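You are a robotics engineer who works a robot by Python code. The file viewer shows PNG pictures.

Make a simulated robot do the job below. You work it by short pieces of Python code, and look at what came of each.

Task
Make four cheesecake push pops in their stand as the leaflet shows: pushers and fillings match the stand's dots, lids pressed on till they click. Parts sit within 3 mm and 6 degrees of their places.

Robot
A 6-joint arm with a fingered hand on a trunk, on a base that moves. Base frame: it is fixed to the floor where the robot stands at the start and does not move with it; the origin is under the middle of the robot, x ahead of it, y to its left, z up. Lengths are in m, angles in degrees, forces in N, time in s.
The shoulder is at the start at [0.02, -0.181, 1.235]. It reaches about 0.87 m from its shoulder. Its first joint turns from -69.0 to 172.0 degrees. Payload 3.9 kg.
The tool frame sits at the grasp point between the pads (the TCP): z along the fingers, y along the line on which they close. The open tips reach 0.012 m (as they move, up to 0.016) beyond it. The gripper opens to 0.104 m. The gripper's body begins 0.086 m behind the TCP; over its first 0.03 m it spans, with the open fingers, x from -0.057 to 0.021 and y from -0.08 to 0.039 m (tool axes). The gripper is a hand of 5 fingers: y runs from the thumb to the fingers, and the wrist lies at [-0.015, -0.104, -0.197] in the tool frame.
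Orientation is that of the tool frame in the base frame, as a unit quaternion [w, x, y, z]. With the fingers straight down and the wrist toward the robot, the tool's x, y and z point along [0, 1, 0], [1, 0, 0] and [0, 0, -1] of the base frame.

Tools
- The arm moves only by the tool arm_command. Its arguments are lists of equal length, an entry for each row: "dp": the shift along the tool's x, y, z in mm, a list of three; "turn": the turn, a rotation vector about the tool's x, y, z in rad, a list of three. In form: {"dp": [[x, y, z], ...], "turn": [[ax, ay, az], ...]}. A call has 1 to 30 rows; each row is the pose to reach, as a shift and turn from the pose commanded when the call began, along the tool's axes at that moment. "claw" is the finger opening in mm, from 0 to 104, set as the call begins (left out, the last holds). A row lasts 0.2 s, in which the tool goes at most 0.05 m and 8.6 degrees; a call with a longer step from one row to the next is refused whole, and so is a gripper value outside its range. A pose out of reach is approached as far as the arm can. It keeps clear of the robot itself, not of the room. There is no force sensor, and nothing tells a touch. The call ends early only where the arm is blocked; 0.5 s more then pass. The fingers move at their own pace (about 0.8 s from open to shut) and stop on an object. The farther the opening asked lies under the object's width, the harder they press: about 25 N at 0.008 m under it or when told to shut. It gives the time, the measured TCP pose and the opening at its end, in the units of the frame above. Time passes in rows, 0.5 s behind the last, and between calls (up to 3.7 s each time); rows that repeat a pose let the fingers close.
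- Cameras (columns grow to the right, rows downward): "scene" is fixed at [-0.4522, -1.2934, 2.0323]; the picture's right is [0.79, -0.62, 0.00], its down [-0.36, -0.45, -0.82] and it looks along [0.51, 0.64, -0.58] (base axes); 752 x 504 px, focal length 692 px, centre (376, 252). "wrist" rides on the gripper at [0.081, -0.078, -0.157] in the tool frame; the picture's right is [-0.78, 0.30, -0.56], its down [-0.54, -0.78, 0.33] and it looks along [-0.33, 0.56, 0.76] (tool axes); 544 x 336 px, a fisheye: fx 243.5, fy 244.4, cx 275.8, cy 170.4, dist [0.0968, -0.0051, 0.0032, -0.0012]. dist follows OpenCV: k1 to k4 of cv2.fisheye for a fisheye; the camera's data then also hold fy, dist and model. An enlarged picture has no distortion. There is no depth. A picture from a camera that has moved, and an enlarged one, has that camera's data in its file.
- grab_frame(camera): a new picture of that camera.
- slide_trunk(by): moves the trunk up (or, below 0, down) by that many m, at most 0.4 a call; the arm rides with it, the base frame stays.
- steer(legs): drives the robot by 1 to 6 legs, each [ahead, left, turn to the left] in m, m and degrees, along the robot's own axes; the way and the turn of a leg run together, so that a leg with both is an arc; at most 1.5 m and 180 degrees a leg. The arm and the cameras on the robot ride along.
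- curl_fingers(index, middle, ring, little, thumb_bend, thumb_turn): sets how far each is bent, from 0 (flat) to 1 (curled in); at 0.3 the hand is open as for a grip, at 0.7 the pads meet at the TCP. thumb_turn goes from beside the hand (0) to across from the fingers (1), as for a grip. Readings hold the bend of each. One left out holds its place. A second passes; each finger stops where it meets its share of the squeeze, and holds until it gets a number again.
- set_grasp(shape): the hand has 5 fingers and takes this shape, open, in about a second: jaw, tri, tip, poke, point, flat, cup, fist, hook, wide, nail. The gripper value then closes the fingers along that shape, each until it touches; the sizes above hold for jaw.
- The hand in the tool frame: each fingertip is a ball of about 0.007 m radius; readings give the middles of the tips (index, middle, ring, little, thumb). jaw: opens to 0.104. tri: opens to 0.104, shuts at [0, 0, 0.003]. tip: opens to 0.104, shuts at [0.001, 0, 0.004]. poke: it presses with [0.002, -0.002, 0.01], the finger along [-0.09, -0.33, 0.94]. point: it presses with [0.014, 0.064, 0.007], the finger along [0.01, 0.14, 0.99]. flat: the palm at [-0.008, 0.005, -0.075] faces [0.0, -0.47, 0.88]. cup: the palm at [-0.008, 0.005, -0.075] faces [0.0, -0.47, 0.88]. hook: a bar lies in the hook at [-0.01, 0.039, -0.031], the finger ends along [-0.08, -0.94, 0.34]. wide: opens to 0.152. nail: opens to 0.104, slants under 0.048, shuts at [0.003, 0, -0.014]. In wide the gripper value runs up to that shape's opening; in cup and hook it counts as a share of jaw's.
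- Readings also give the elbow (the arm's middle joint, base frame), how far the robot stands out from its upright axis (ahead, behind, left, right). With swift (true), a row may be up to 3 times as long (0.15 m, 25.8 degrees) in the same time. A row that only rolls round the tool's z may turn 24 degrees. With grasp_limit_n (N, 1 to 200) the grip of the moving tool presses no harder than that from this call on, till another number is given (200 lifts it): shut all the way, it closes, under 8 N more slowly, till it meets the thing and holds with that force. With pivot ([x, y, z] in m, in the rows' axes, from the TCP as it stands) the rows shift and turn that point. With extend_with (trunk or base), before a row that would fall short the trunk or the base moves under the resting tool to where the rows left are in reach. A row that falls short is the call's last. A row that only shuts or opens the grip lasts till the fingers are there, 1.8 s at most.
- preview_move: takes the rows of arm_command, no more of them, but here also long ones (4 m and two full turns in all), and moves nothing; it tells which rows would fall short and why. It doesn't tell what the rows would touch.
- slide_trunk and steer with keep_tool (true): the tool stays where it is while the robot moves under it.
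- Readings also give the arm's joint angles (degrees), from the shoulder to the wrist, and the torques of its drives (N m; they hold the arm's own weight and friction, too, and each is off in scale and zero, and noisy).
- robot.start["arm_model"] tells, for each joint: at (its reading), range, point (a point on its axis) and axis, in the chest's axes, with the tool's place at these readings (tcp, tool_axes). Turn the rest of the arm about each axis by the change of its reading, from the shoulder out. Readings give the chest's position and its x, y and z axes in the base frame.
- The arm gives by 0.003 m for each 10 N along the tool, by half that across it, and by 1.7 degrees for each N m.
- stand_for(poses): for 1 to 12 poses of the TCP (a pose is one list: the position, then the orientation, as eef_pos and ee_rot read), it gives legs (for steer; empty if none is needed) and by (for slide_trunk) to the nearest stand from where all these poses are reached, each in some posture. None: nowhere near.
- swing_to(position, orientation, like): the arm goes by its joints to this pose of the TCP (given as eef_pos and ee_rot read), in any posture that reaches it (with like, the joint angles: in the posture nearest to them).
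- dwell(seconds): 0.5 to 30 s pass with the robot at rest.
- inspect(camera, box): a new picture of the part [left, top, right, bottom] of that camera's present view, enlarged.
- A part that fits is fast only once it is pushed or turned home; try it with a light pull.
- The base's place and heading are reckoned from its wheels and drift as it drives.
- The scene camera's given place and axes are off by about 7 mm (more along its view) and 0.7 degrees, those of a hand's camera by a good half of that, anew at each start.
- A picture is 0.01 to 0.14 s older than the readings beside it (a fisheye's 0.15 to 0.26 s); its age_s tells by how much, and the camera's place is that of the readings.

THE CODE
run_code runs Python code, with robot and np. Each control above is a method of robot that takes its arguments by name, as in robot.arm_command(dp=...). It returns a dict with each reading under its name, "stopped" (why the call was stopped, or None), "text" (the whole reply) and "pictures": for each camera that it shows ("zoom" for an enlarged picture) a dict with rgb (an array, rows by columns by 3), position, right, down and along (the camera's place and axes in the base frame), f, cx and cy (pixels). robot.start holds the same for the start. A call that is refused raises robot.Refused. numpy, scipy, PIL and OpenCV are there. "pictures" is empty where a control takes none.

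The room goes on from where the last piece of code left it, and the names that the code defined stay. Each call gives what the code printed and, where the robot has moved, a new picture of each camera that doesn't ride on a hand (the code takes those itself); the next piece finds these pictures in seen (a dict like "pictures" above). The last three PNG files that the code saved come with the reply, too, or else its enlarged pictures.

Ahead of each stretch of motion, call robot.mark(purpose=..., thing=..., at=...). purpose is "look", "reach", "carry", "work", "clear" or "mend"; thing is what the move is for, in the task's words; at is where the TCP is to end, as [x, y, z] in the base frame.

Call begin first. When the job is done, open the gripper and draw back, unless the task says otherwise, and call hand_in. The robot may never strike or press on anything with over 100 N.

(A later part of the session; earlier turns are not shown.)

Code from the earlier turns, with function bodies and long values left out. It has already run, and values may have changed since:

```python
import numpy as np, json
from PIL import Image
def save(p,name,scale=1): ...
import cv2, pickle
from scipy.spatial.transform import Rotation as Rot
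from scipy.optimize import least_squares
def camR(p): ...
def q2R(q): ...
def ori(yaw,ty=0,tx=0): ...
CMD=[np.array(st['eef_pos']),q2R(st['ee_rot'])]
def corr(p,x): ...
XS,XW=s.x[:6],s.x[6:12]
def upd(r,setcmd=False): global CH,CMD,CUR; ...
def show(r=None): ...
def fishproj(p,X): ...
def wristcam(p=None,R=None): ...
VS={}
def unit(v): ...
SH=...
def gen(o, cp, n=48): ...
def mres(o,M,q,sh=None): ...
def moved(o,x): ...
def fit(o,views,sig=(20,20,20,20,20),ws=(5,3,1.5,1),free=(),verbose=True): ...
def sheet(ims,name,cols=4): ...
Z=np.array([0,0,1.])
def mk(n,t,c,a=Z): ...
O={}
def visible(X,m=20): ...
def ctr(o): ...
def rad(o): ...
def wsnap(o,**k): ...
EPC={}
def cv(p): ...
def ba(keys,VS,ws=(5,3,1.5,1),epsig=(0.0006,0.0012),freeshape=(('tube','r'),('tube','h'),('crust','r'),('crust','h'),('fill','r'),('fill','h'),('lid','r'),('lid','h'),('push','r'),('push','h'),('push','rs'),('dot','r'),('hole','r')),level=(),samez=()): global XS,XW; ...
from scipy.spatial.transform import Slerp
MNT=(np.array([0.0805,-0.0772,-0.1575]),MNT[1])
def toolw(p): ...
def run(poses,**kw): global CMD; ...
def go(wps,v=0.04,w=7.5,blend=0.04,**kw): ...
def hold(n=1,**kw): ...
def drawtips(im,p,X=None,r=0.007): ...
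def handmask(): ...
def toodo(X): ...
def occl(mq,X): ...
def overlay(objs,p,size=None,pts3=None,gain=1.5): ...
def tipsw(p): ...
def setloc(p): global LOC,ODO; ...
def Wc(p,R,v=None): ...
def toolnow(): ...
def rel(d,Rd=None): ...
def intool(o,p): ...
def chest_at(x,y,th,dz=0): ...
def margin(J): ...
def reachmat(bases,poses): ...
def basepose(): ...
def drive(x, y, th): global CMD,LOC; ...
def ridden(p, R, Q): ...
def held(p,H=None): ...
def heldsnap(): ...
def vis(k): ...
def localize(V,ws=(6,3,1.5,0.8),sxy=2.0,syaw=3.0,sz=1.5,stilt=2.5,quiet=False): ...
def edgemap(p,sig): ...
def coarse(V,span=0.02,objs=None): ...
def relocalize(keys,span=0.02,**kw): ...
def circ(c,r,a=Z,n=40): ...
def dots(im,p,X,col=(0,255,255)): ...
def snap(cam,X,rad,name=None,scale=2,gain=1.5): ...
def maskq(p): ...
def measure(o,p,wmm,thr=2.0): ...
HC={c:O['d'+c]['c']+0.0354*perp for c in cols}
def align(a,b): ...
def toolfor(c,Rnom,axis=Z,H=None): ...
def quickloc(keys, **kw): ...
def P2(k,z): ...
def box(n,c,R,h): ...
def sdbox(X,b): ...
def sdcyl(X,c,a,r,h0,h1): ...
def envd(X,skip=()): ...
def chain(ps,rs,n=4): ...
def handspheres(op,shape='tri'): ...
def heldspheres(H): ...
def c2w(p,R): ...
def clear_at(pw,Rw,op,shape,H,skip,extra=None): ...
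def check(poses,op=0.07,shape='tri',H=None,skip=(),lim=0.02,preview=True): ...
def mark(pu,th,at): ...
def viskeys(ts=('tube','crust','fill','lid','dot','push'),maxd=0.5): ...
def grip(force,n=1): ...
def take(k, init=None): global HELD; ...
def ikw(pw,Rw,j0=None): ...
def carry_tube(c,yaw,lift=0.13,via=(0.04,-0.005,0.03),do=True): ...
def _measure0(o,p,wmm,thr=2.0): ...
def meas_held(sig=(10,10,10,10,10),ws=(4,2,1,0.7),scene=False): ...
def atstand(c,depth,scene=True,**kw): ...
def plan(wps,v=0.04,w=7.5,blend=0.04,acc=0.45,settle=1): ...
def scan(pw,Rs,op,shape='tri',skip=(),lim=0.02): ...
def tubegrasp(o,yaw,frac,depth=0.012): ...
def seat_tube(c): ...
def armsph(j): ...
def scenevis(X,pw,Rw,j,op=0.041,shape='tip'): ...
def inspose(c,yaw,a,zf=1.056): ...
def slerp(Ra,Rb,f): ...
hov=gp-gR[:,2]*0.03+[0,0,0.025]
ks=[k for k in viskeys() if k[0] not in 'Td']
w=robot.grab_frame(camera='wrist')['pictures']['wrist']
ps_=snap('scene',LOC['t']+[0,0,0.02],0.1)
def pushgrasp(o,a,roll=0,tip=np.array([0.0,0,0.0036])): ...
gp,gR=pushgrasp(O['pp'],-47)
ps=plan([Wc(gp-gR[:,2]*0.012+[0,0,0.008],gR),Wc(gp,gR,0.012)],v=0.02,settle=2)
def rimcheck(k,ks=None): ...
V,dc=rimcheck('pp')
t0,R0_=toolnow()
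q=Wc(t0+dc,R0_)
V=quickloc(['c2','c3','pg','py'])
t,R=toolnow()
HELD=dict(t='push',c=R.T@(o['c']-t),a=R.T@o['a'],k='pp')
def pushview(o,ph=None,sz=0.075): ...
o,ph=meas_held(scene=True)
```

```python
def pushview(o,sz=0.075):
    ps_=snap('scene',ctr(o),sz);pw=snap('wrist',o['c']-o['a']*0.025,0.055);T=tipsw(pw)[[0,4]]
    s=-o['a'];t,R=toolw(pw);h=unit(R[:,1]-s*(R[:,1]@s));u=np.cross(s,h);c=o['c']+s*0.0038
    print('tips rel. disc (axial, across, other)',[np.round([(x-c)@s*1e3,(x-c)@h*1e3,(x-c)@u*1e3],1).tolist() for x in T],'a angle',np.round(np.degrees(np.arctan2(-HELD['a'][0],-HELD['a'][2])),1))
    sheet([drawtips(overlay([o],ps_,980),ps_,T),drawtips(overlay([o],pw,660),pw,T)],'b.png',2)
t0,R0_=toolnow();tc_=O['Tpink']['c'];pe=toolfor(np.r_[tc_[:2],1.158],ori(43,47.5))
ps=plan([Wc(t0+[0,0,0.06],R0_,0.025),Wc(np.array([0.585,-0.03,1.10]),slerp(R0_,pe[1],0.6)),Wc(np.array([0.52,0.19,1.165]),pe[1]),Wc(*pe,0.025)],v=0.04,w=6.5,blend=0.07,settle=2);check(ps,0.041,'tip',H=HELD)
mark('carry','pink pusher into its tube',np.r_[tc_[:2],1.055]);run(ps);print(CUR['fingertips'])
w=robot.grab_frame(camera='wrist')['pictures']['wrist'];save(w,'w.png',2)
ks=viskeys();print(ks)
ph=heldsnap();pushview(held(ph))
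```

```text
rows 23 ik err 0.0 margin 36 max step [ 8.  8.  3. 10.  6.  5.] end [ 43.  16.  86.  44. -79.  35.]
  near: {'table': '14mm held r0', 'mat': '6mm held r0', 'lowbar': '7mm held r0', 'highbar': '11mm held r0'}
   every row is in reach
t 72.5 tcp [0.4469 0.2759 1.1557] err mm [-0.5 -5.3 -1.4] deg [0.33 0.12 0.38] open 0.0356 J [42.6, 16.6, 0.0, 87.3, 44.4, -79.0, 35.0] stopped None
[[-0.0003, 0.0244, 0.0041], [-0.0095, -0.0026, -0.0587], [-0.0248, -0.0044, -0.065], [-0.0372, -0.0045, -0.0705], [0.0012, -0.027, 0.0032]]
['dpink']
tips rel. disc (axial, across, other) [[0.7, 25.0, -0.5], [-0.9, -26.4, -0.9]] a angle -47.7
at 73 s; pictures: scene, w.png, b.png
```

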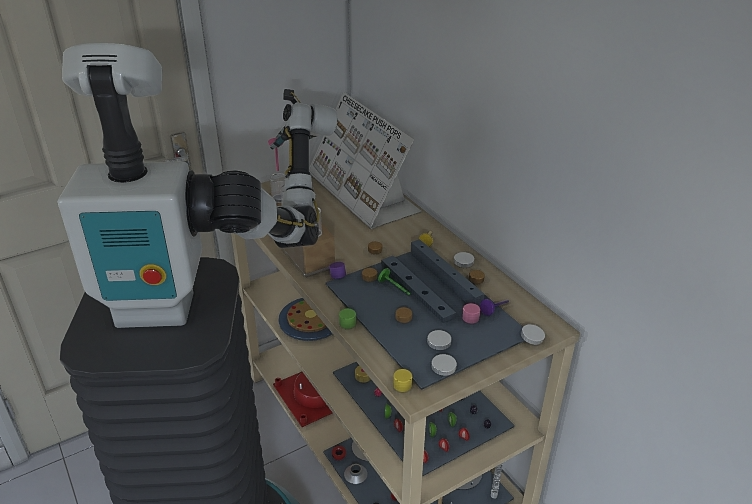

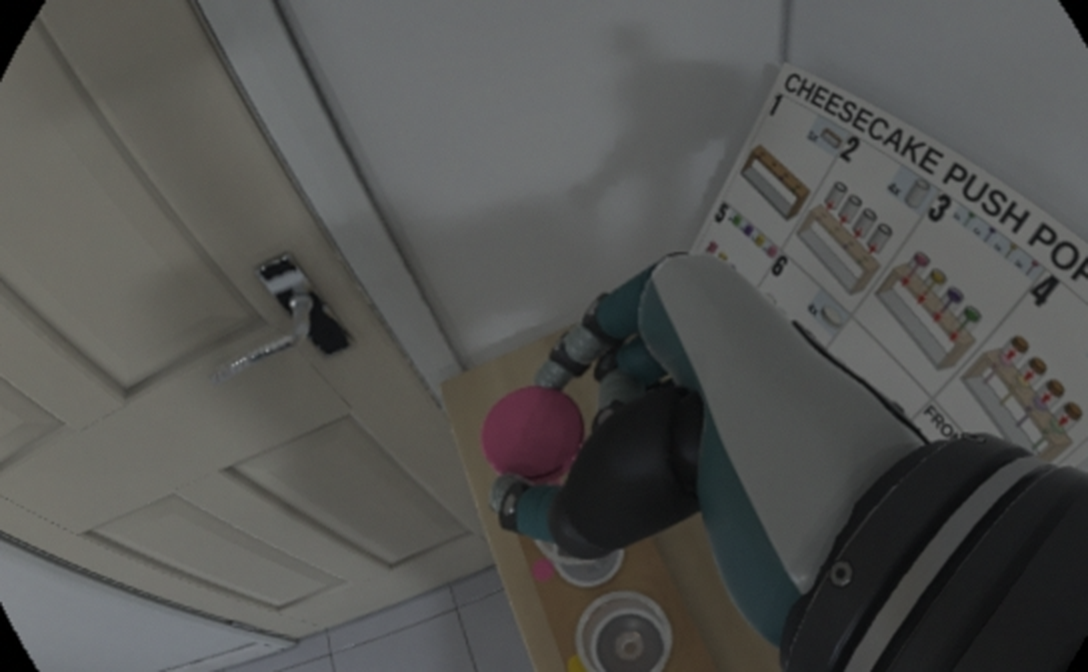

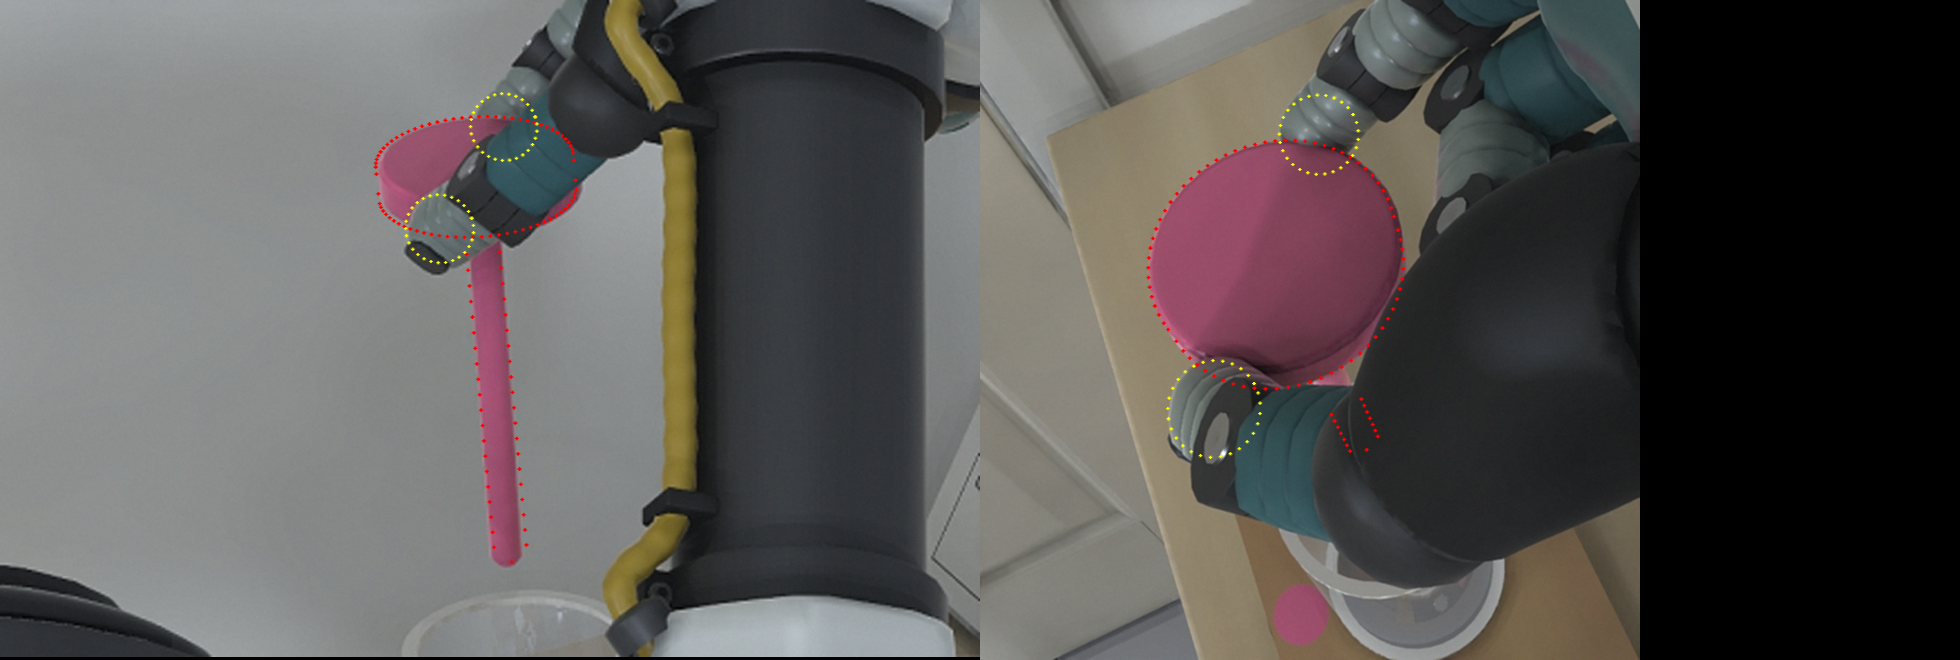

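```python
_gen0=gen
SH['push']['re']=0.0025
def gen(o,cp,n=48):
    g=_gen0(o,cp,n)
    if o['t']=='push':
        a=o['a'];P=o['c']-a*SH['push']['L'];vd=unit(P-cp);w=-a-vd*(-a@vd);U=unit(w-a*(w@a));S=np.cross(a,U)
        q=P+(cp-P)*((o['c']-P)@a)/((cp-P)@a)
        if (cp-o['c'])@a<0 or np.linalg.norm(q-o['c'])>0.03:
            for t in np.radians(np.linspace(-25,25,8)): u=U*np.cos(t)+S*np.sin(t);g.append(('re',0,1,u,np.cross(a,u),'edge'))
    return g
for k in ('pg',):
    O[k]=fit(O[k],VS[k],ws=(2,1,0.7),free=('L',))
opp=mk('pp','push',[0.5885,-0.1578,0.908],[-0.438,0.819,0.371]);fit(opp,VS['pp'],ws=(2,1,0.7),free=('L',))
V=quickloc(['dpink','Tyellow','Tpink','dyellow'])
o,ph=meas_held(scene=True);pushview(o)
def tipof(o): return o['c']-o['a']*SH['push']['L']
print('tip - tube',np.round((tipof(o)-O['Tpink']['c'])*1000,2),'face',np.round((o['c']-O['Tpink']['c'])*1000,2))
```

```text
pg [ 0.5156 -0.1337  0.8922] axis [-0.174  0.964  0.202] inl ['95/104 0.07', '101/104 0.07', '104/104 0.05', '101/104 0.09', '102/104 0.09', '96/96 0.07'] {'L': np.float64(0.09507)}
pp [ 0.5885 -0.1578  0.908 ] axis [-0.437  0.819  0.371] inl ['101/104 0.09', '102/104 0.09', '96/98 0.06', '102/104 0.10', '100/100 0.07', '80/80 0.09'] {'L': np.float64(0.09536)}
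loc shift mm [2.2 1.1 0. ] mrad [ 0.9 -1.3 -1.4] tool [0.4544 0.2668 1.1572] dpink:24/24 Tyellow:94/96 Tpink:35/36 dyellow:21/21
  off plan mm [ 0.66 -1.08  0.76] deg [ 0.01 -0.31  0.  ]
held [0.4524 0.2689 1.1567] axis [ 0.012 -0.015  1.   ] inl ['20/74 0.08', '87/100 0.14'] {}
held in tool [ 1.67 -0.03  2.46] [ 0.7245  0.004  -0.6892]
tips rel. disc (axial, across, other) [[-1.3, 24.4, 0.2], [-2.8, -27.0, -0.2]] a angle -46.4
tip - tube [-0.45  1.18 21.66] face [  0.66  -0.21 117.  ]
at 73 s; pictures: b.png
```

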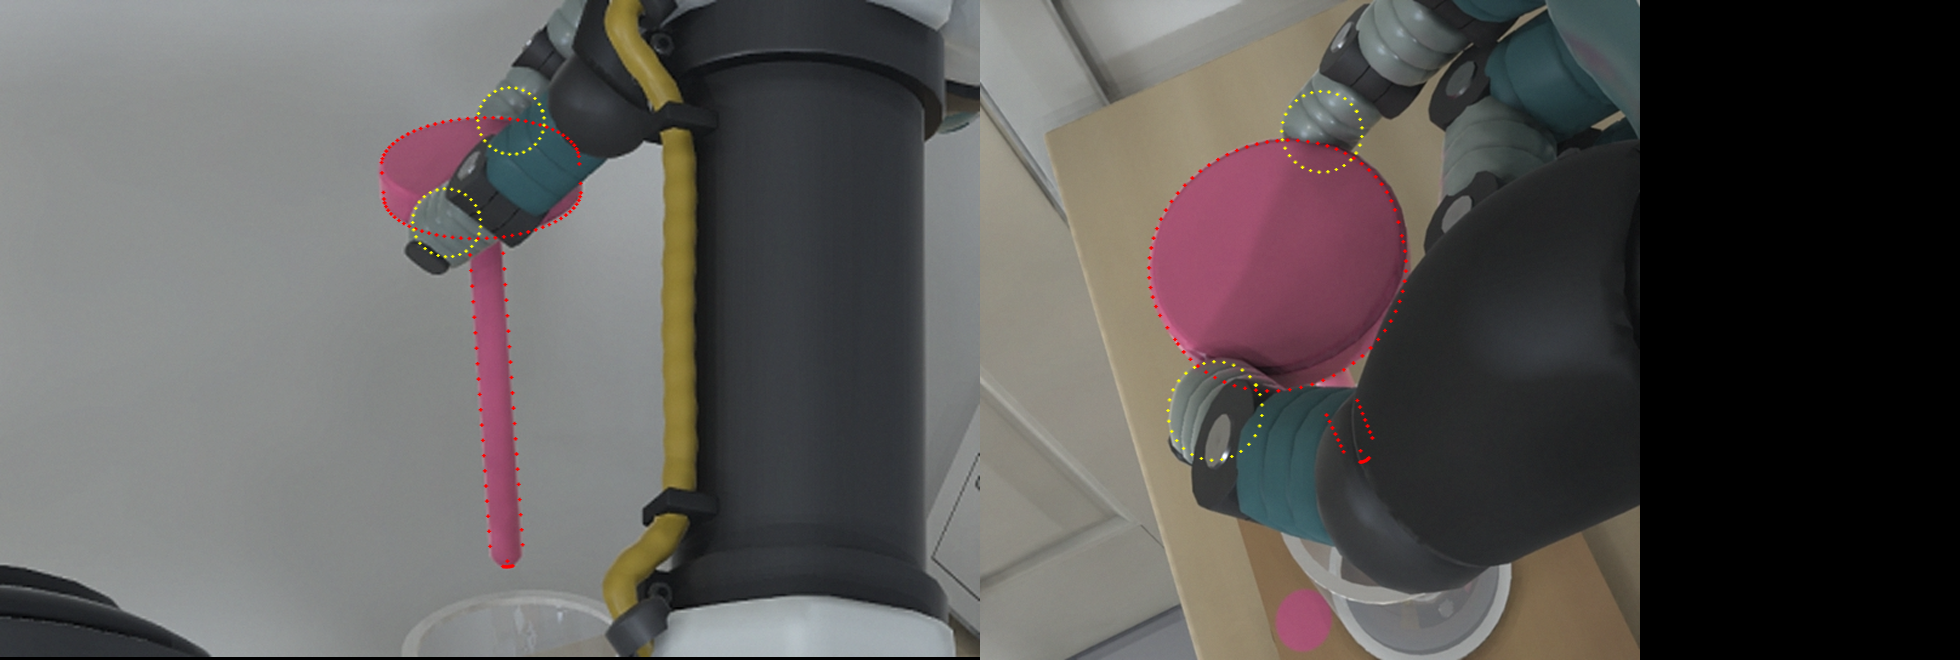

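```python
SH['push']['L']=0.0952
def handmask(tight=False):
    m=np.zeros((672,1088),np.uint8)
    cv2.fillPoly(m,[np.array([(636,290),(668,248),(722,250),(925,436),(985,428),(1088,466),(1088,672),(778,672),(718,590),(698,518),(600,562),(556,552),(548,510),(562,476),(590,424),(655,384),(680,380)])],1)
    q=corr(wristcam(),XW);T=np.array(CUR['eef_pos'])+np.array(CUR['fingertips'])@q2R(CUR['ee_rot']).T;U=(fishproj(q,T)*2).astype(int)
    for u,k,r in [(U[0],(650,290),36),(U[1],(690,335),34),(U[2],(720,370),34),(U[4],(590,520),48)]: cv2.line(m,tuple(map(int,u)),k,1,r)
    return m,q
def jointfit(keys,scene=True,ws=(3,1.5,0.8,0.6),hsig=(3,3,3,3,3),stilt=2.5,fresh=True):
    V=quickloc(keys,quiet=True) if fresh else keys
    ph=heldsnap();ep=ph['ep'];Rc=camR(ph);H0=dict(HELD);ps_=snap('scene',ctr(held(ph)),rad(held(ph))+0.015) if scene else None
    x=np.r_[EPC[ep]*1e3,np.zeros(5)];o0=dict(t=H0['t'],c=H0['c'],a=H0['a'])
    def obj(x):
        q=corr(ph,x[:6]*1e-3);R=camR(q)@MNT[1].T;t=np.array(q['position'])-R@MNT[0];h=moved(o0,x[6:]);return dict(n='held',t=h['t'],c=t+R@h['c'],a=R@h['a'])
    for w in ws:
        EPC[ep]=x[:6]*1e-3;o=obj(x);c=max(w/5,0.15)
        Ms=[(k,M) for k,M in [(k,measure(O[k],p,w)) for k,p in V.items()]+[('held',measure(o,p,w)) for p in(ph,ps_) if p is not None] if M]
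        qs=[corr(M['p'],XW) if M['p']['cam']=='wrist' else cv(M['p']) for k,M in Ms]
        def rs(x):
            o=obj(x);return [mres(o if k=='held' else O[k],M,corr(q,x[:6]*1e-3) if M['p']['cam']=='wrist' else q) for (k,M),q in zip(Ms,qs)]
        def f(x):
            r=np.concatenate(rs(x));return np.r_[np.sign(r)*np.sqrt(np.log1p((r/c)**2))*c/0.4,(Rc@x[:3])/[3,3,2],(Rc@x[3:6])/[stilt,stilt,3],x[6:]/hsig]
        x=least_squares(f,x).x
    EPC[ep]=x[:6]*1e-3;setloc(ph);o=obj(x);HELD['c'],HELD['a']=intool(o,ph)
    print('joint: tool',LOC['t'],' '.join('%s:%d/%d(%.2f)'%(k,(abs(r)<0.4).sum(),len(r),np.median(abs(r))) for (k,M),r in zip(Ms,rs(x))))
    print('  held in tool',np.round(HELD['c']*1000,2),HELD['a'],'world axis',o['a']);return o,V
o,V=jointfit(['dpink','Tyellow','Tpink','dyellow']);pushview(o)
print('tip - tube',np.round((tipof(o)-O['Tpink']['c'])*1000,2),'face',np.round((o['c']-O['Tpink']['c'])*1000,2))
pz=snap('scene',HC['pink']+[0,0,0.01],0.035)
```

```text
off plan mm [ 0.    0.08 -0.18] deg [-0.02  0.01 -0.01]
joint: tool [0.4543 0.2669 1.1571] dpink:24/24(0.09) Tyellow:95/96(0.08) Tpink:34/34(0.07) dyellow:20/21(0.10) held:27/28(0.10) held:76/89(0.13)
  held in tool [ 1.73 -0.07  2.43] [ 0.7234  0.0057 -0.6904] world axis [ 0.0137 -0.0141  0.9998]
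tips rel. disc (axial, across, other) [[-1.3, 24.5, 0.2], [-2.7, -26.9, -0.2]] a angle -46.3
tip - tube [-0.75  1.23 21.76] face [  0.56  -0.11 116.95]
at 73 s; pictures: b.png
```

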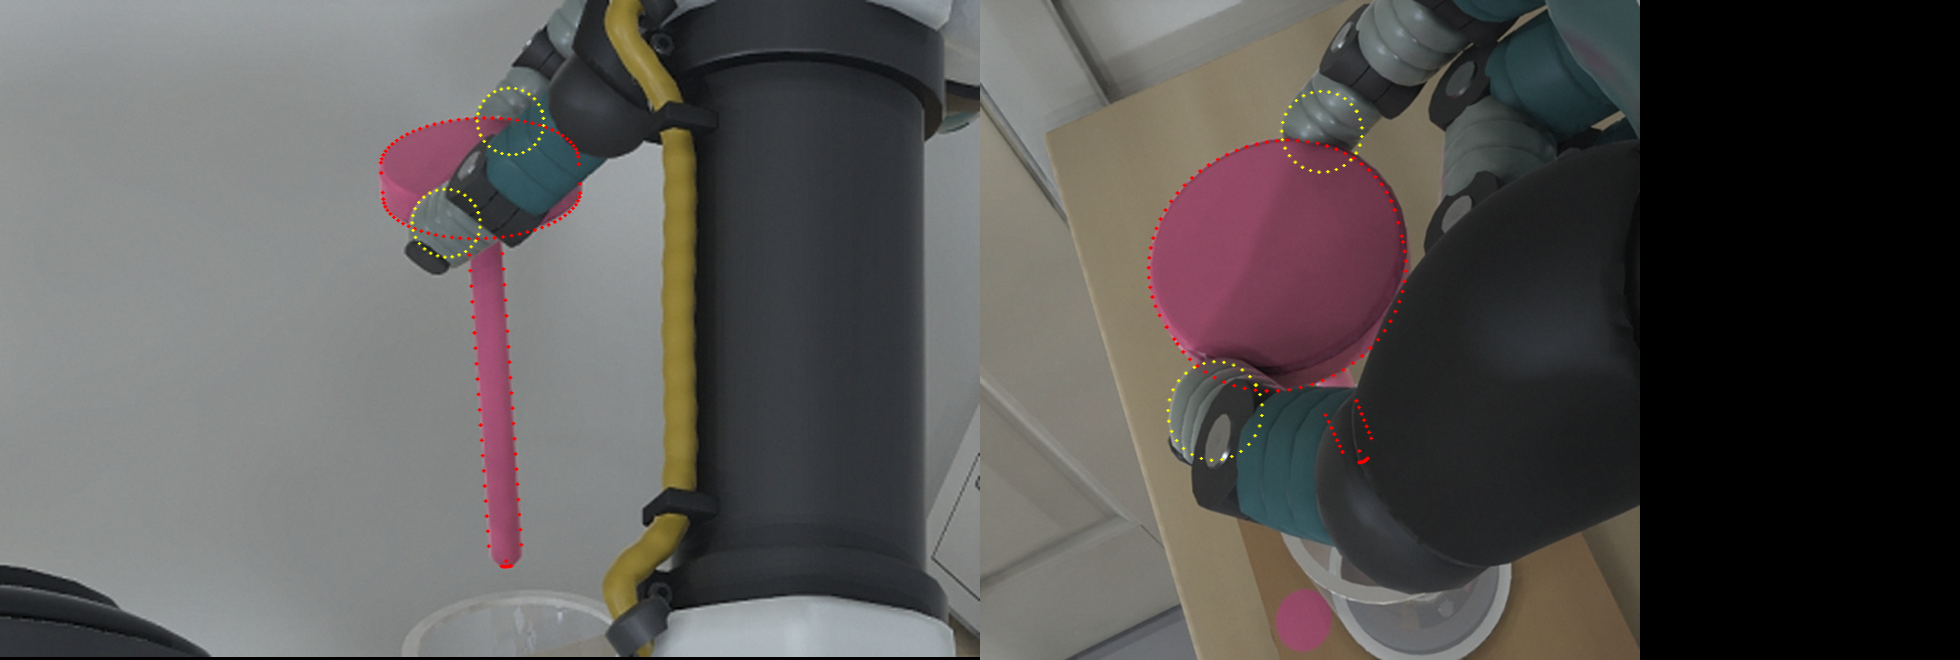

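```python
def lower(c,zs,v=0.02,settle=2):
    tc_=O['T'+c]['c'];Rn=toolnow()[1]
    ps=plan([Wc(*toolfor(np.r_[tc_[:2],z],Rn)) for z in zs],v=v,settle=settle,blend=0.01);return run(ps)
lower('pink',[1.135,1.080],0.02)
def report(c,o): print('tip - tube',np.round((tipof(o)-O['T'+c]['c'])*1000,2),'face',np.round((o['c']-O['T'+c]['c'])*1000,2))
o,V=jointfit(['dpink','Tyellow','Tpink','dyellow'],hsig=(1,1,1,0.5,0.5));pushview(o);report('pink',o)
```

```text
t 74.0 tcp [0.4459 0.2764 1.0798] err mm [-1.  -4.9 -0.6] deg [0.41 0.28 0.3 ] open 0.0372 J [36.9, 15.3, 0.0, 82.9, 44.1, -71.1, 28.6] stopped None
  off plan mm [-0.84 -0.32 -0.06] deg [ 0.23  0.13 -0.02]
joint: tool [0.4529 0.2667 1.0807] dpink:17/18(0.10) Tyellow:94/96(0.07) Tpink:9/10(0.17) dyellow:21/21(0.12) held:25/29(0.10) held:65/80(0.15)
  held in tool [ 2.25 -0.23  2.1 ] [ 0.7222  0.0075 -0.6916] world axis [ 0.0042 -0.0038  1.    ]
tips rel. disc (axial, across, other) [[-0.8, 24.7, 0.3], [-2.1, -26.8, -0.1]] a angle -46.2
tip - tube [ -1.5   -0.02 -54.02] face [-1.1  -0.39 41.18]
at 74 s; pictures: scene, b.png
```

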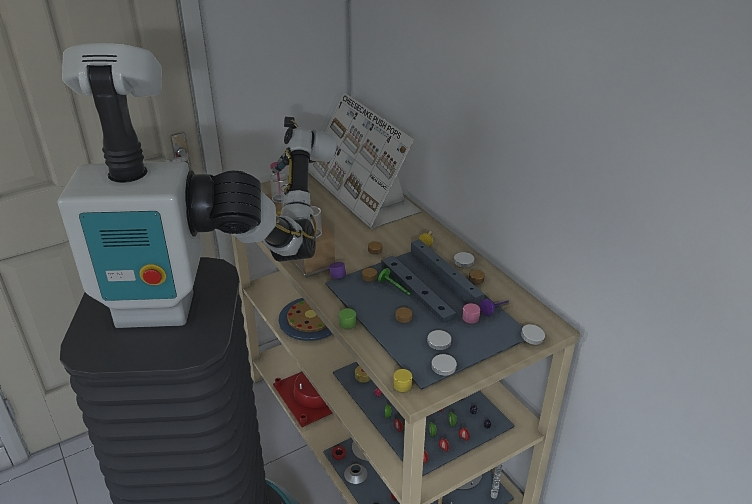

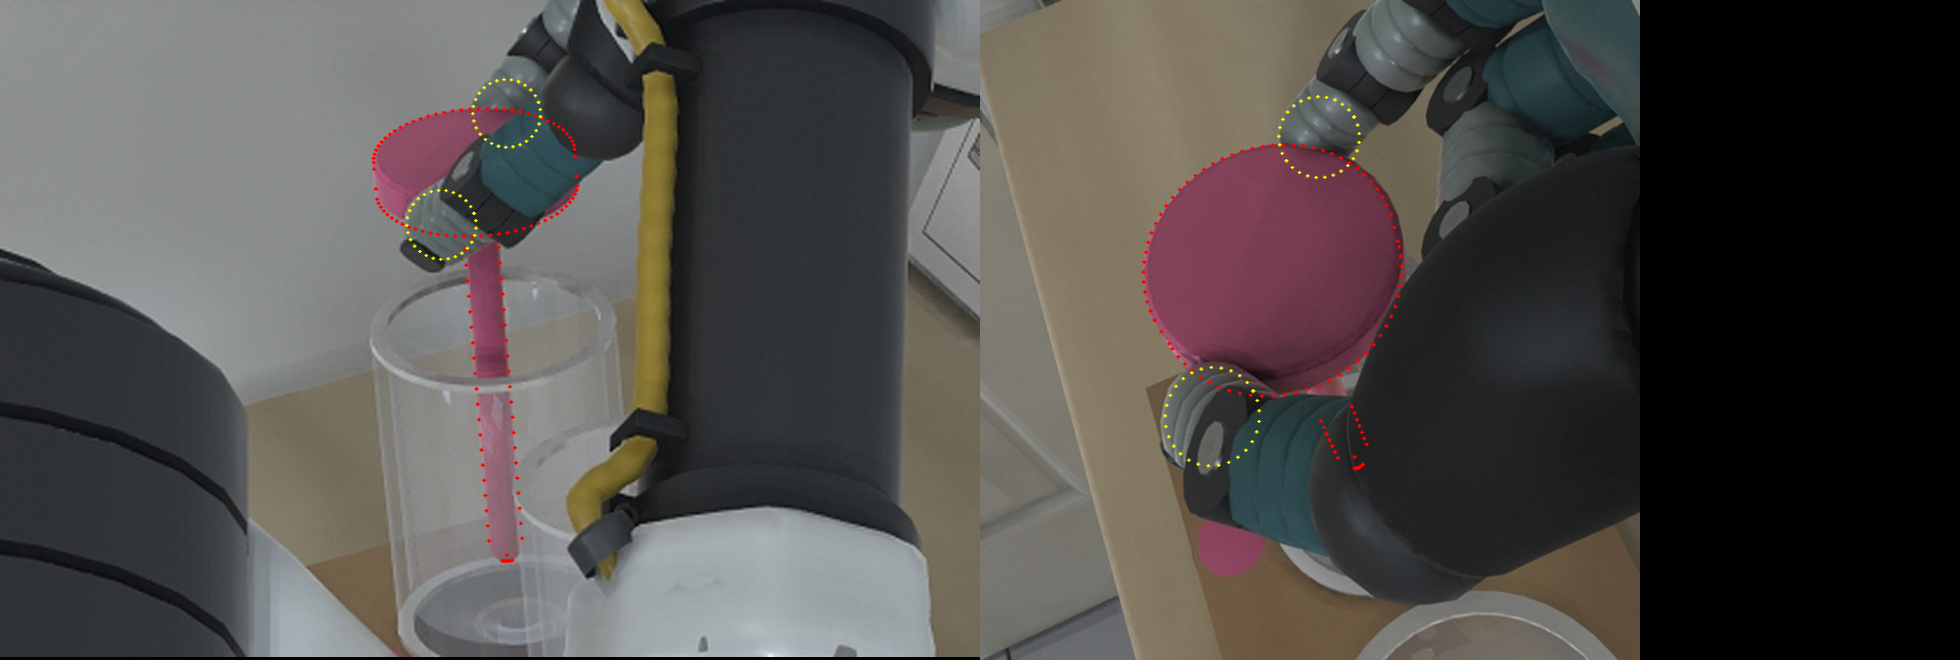

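```python
lower('pink',[1.077,1.065],0.006)
o,V=jointfit(['dpink','Tyellow','Tpink','dyellow'],hsig=(2,2,2,1,1));pushview(o);report('pink',o)
pz=snap('scene',HC['pink']+[0,0,0.015],0.035);Image.fromarray(overlay([],pz,1000,gain=1.8)).save('a.png')
```

```text
t 75.3 tcp [0.4474 0.2787 1.0639] err mm [-0.6 -3.  -0.6] deg [0.25 0.29 0.28] open 0.0359 J [36.6, 14.8, 0.0, 81.0, 43.9, -69.5, 26.9] stopped None
  off plan mm [-0.18  1.09  0.49] deg [-0.06 -0.11  0.04]
joint: tool [0.4538 0.2681 1.0654] dpink:15/15(0.11) Tyellow:91/92(0.04) Tpink:12/12(0.11) dyellow:20/20(0.05) held:27/30(0.21) held:69/78(0.16)
  held in tool [ 2.03 -0.65  0.59] [ 0.7298 -0.004  -0.6836] world axis [-0.018   0.0012  0.9998]
tips rel. disc (axial, across, other) [[0.4, 25.0, -1.0], [-0.1, -27.0, 0.5]] a angle -46.9
tip - tube [  2.07  -0.23 -68.49] face [ 0.36 -0.12 26.7 ]
at 75 s; pictures: scene, b.png, a.png
```

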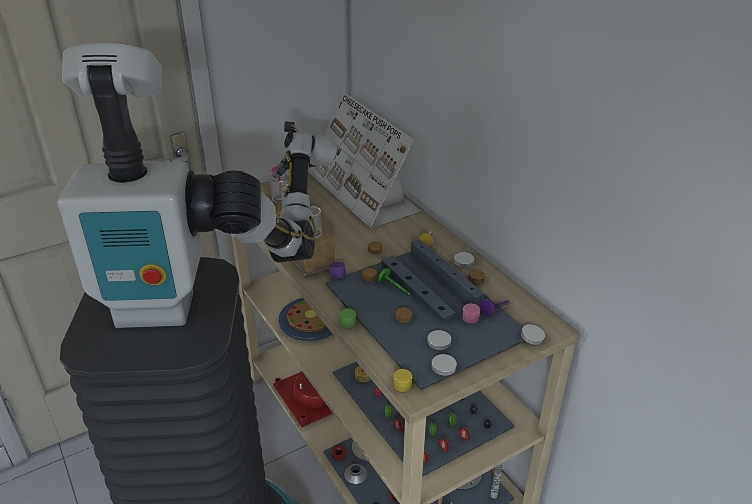

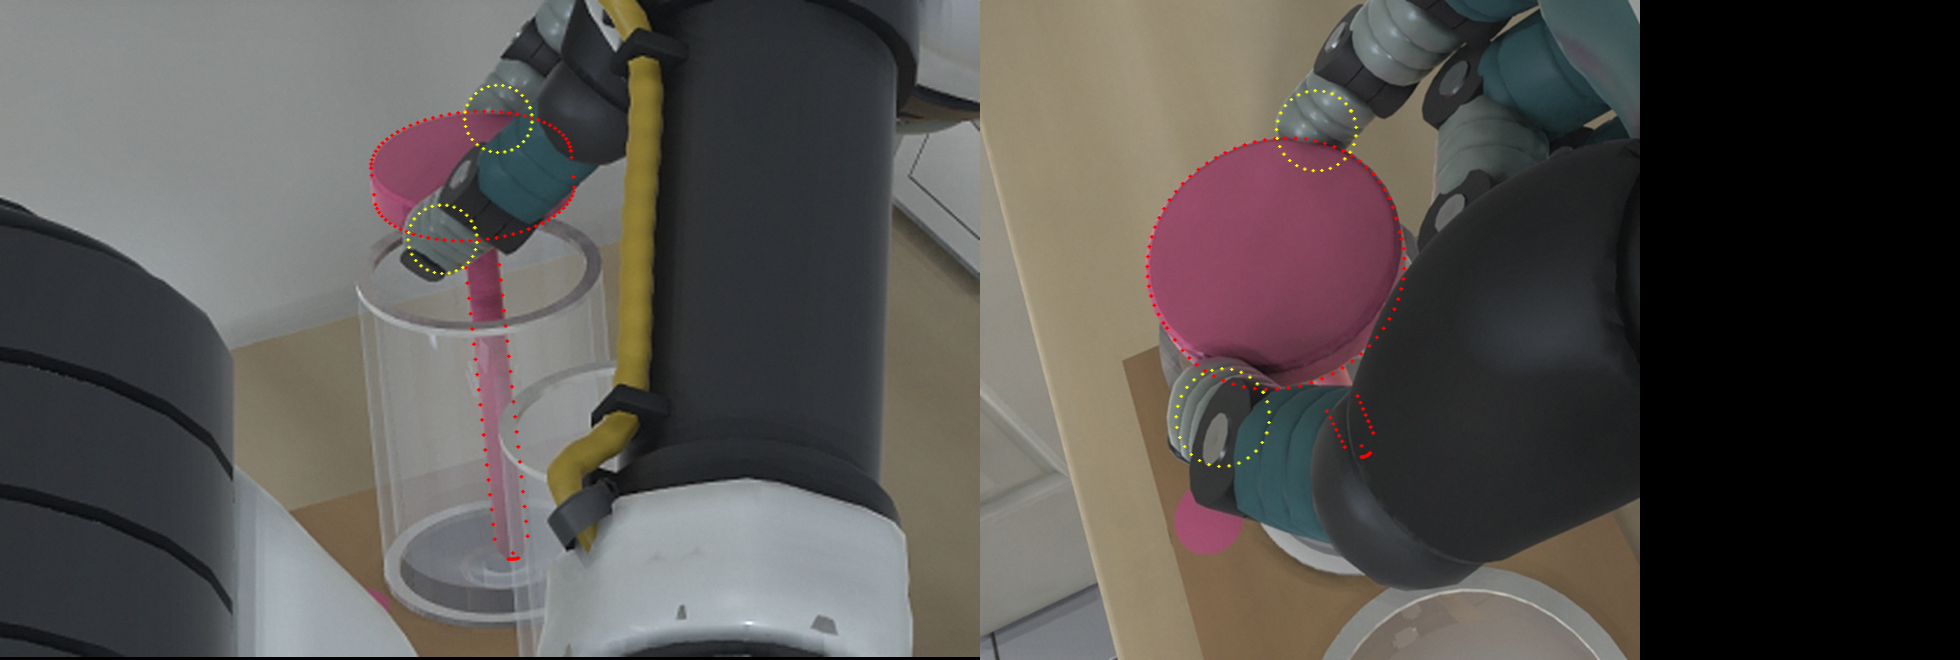

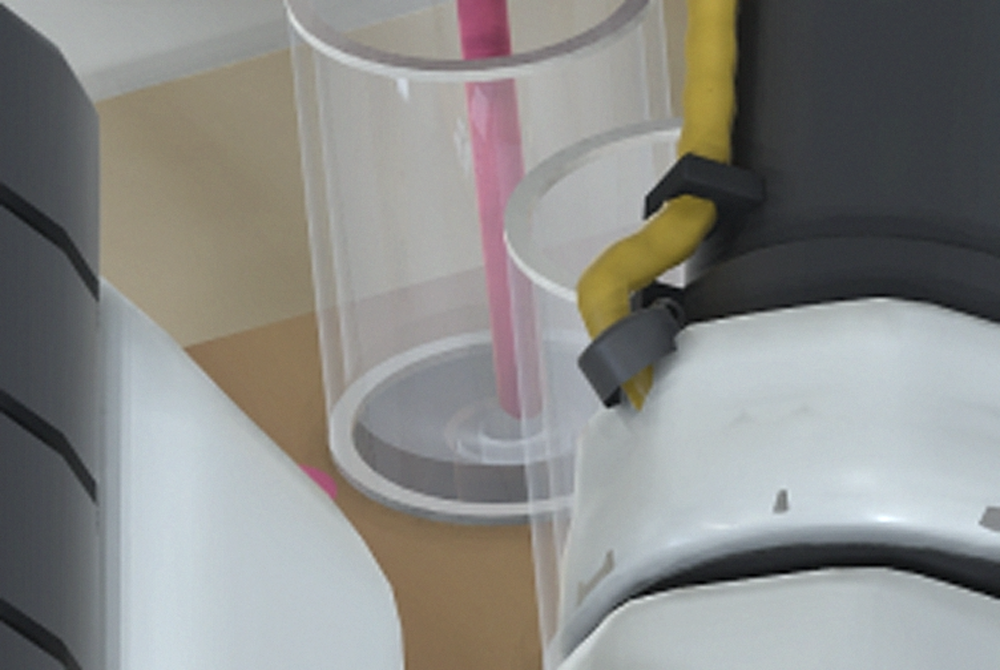

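```python
def enh(p,size=1000):
    im=np.asarray(p['rgb'],float);lo,hi=np.percentile(im,[2,98]);q=dict(p);q['rgb']=np.clip((im-lo)/(hi-lo)*255,0,255);return overlay([],q,size,gain=1)
Ps=[snap('scene',HC['pink']+[0,0,0.004],0.016) for _ in range(4)];pz=dict(Ps[0]);pz['rgb']=np.mean([p['rgb'] for p in Ps],0)
tc_=O['Tpink']['c'];im=enh(pz);im2=im.copy()
dots(im2,pz,circ(np.r_[tc_[:2],0.9687+0.003],0.0048),(255,255,0));dots(im2,pz,circ(tipof(o),0.0025),(255,0,0));dots(im2,pz,circ(np.r_[tc_[:2],0.9687+0.0075],0.0223,n=90),(0,255,0));dots(im2,pz,circ(HC['pink'],0.0097),(0,255,255))
pz2=snap('scene',HC['green']+[0,0,0.004],0.03)
sheet([im,im2],'a.png',1)
p_=VS['tA'][0];im3=enh(p_,1400);tA=mk('tA','tube',[0.3806,-0.2771,0.9526])
for z,r_,col in[(0.068,0.0048,(255,255,0)),(0.0635,0.0223,(0,255,0)),(0.082,0.0075,(0,255,255))]: dots(im3,p_,circ(tA['c']-[0,0,z],r_),col)
Image.fromarray(im3[400:,300:1100]).resize((1400,int(1400*(im3.shape[0]-400)/800))).save('b.png')
```

```text
at 75 s; pictures: a.png, b.png
```

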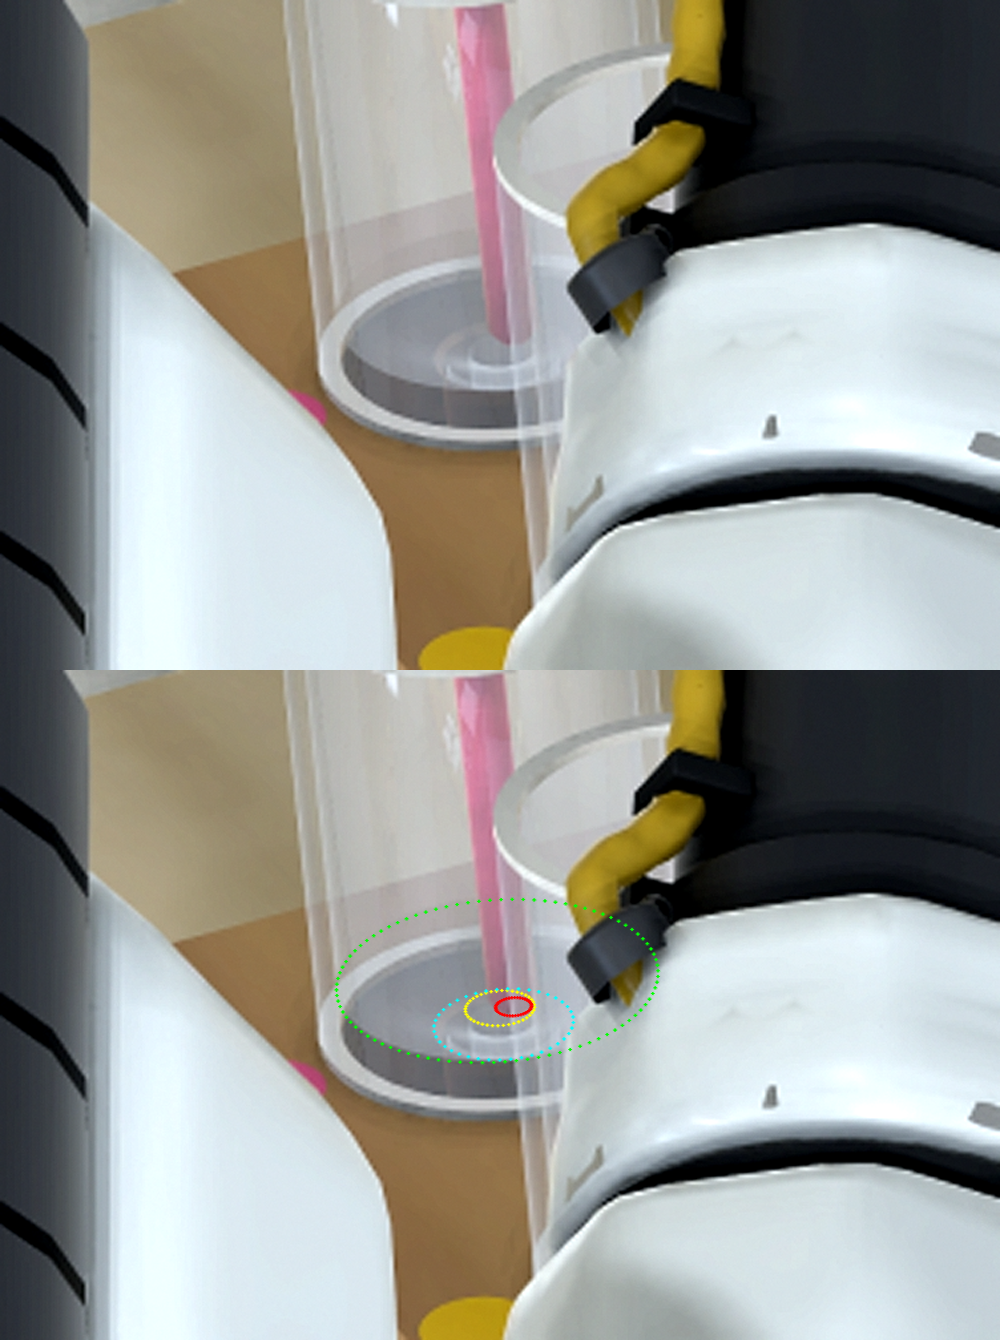

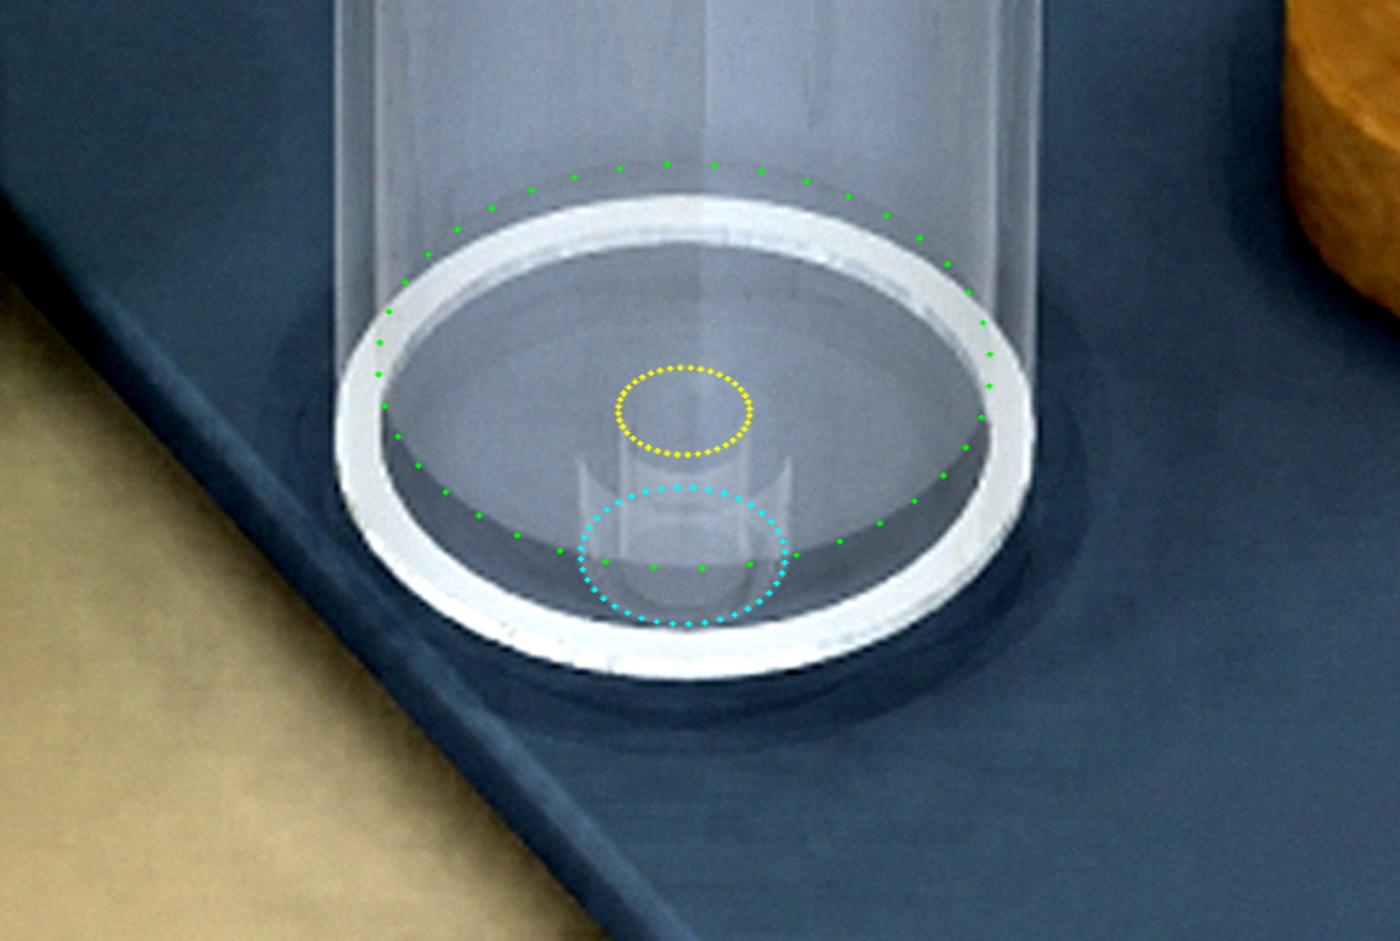

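```python
Rn=toolnow()[1];z0=o['c'][2]
ps=[Wc(*toolfor(np.r_[tc_[:2],z],Rn)) for z in(z0+0.0005,z0-0.001,z0-0.004,z0-0.007,z0-0.007,z0-0.007)];run(ps)
o,V=jointfit(['dpink','Tyellow','Tpink','dyellow'],hsig=(2,2,2,1,1));pushview(o);report('pink',o)
pz=snap('scene',HC['pink']+[0,0,0.004],0.016);Image.fromarray(enh(pz)).save('a.png')
```

```text
t 76.6 tcp [0.4469 0.2774 1.0566] err mm [-0.7 -4.4 -0.9] deg [-0.08  0.16  0.32] open 0.0356 J [36.5, 14.9, 0.0, 79.8, 44.7, -69.2, 26.7] stopped None
  off plan mm [ 0.94 -1.12 -1.17] deg [-0.38  0.07  0.01]
joint: tool [0.4543 0.2671 1.0574] dpink:15/15(0.11) Tyellow:88/90(0.05) Tpink:14/15(0.16) dyellow:20/21(0.07) held:25/29(0.12) held:57/70(0.11)
  held in tool [ 2.46 -0.76  1.5 ] [ 0.7195 -0.0086 -0.6944] world axis [ 0.0074 -0.0073  0.9999]
tips rel. disc (axial, across, other) [[0.2, 25.1, 0.0], [-1.6, -25.9, 0.8]] a angle -46.0
tip - tube [ -0.54   0.2  -76.73] face [ 0.17 -0.5  18.46]
at 77 s; pictures: scene, b.png, a.png
```

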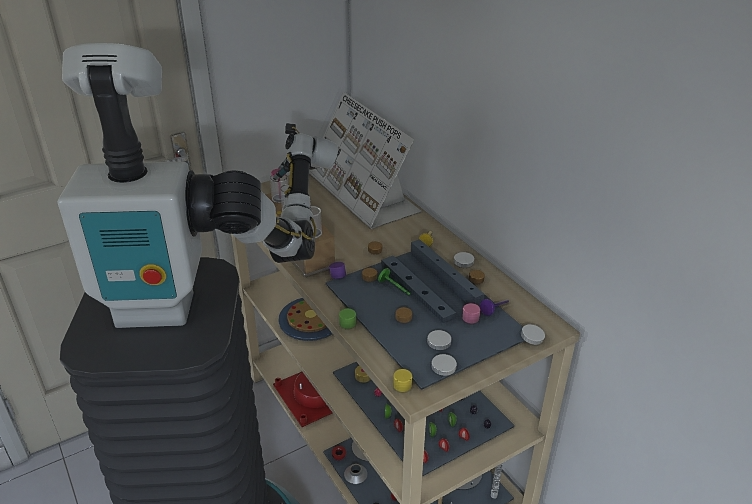

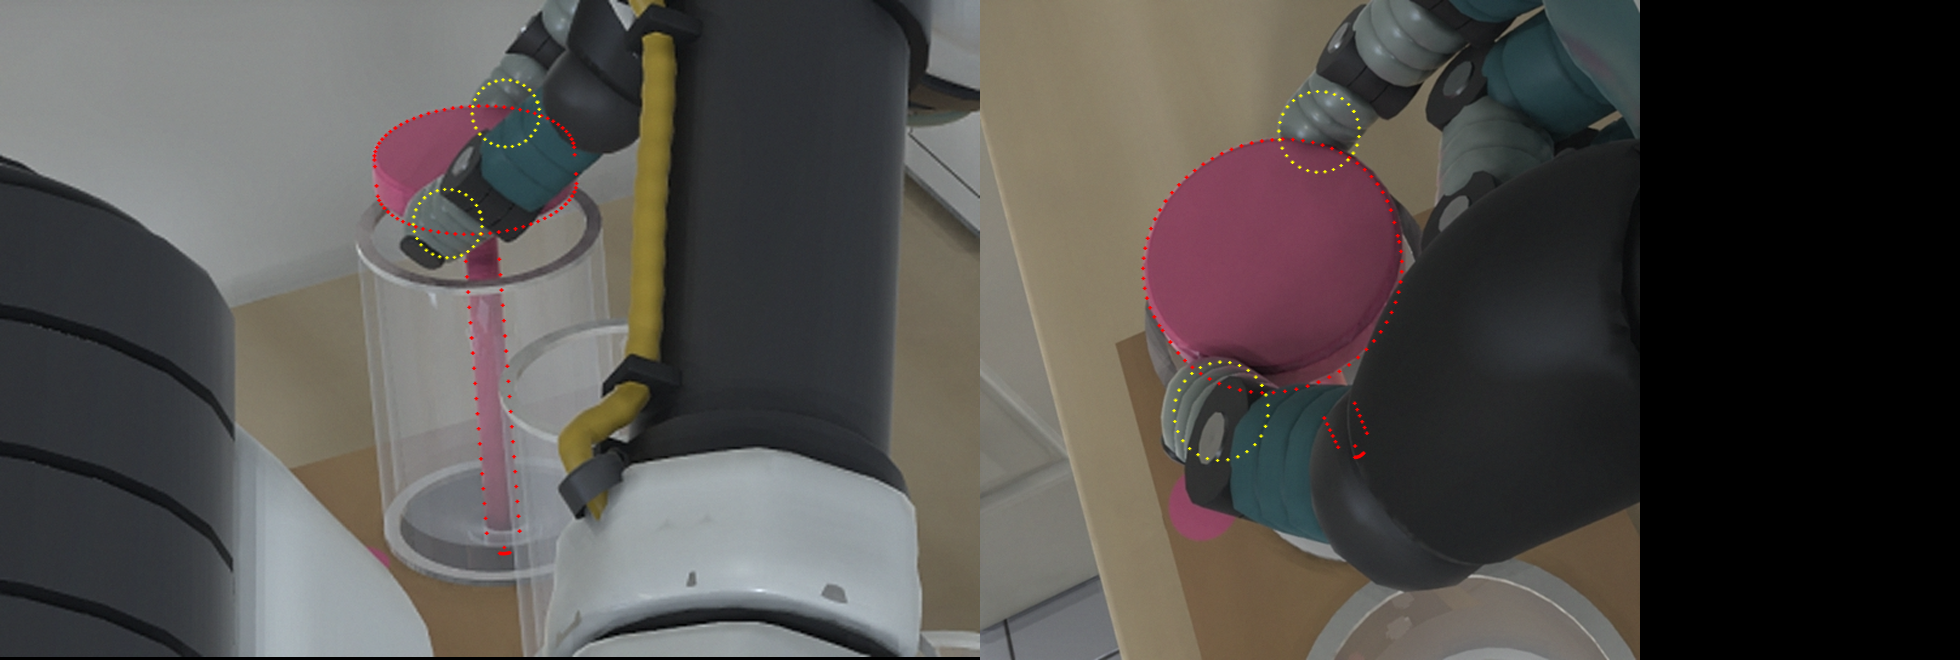

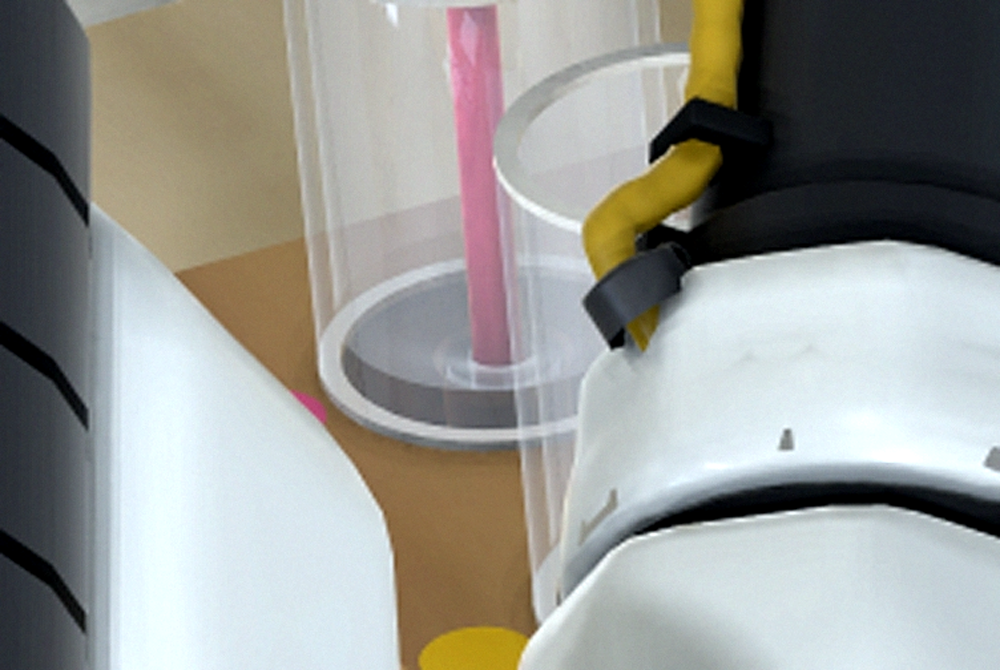

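```python
t0,R0_=toolnow();q=Wc(t0+[0,0.0002,-0.0035],R0_)
run([q]);run([q],claw=56)
ps_=snap('scene',HC['pink']+[0,0,0.01],0.09);pw=snap('wrist',HC['pink']+[0,0,0.05],0.06)
sheet([overlay([],ps_,1100,gain=1.7),overlay([],pw,740,gain=1.7)],'b.png',1)
```

```text
t 77.1 tcp [0.4485 0.2776 1.0532] err mm [ 0.9 -4.4 -0.8] deg [-0.16  0.25  0.32] open 0.0356 J [36.4, 14.9, 0.0, 79.4, 44.7, -68.8, 26.4] stopped None
t 78.5 tcp [0.4485 0.2777 1.0533] err mm [ 0.9 -4.3 -0.7] deg [-0.08  0.16  0.32] open 0.0577 J [36.4, 14.9, 0.0, 79.4, 44.7, -68.8, 26.4] stopped None
at 78 s; pictures: scene, b.png
```

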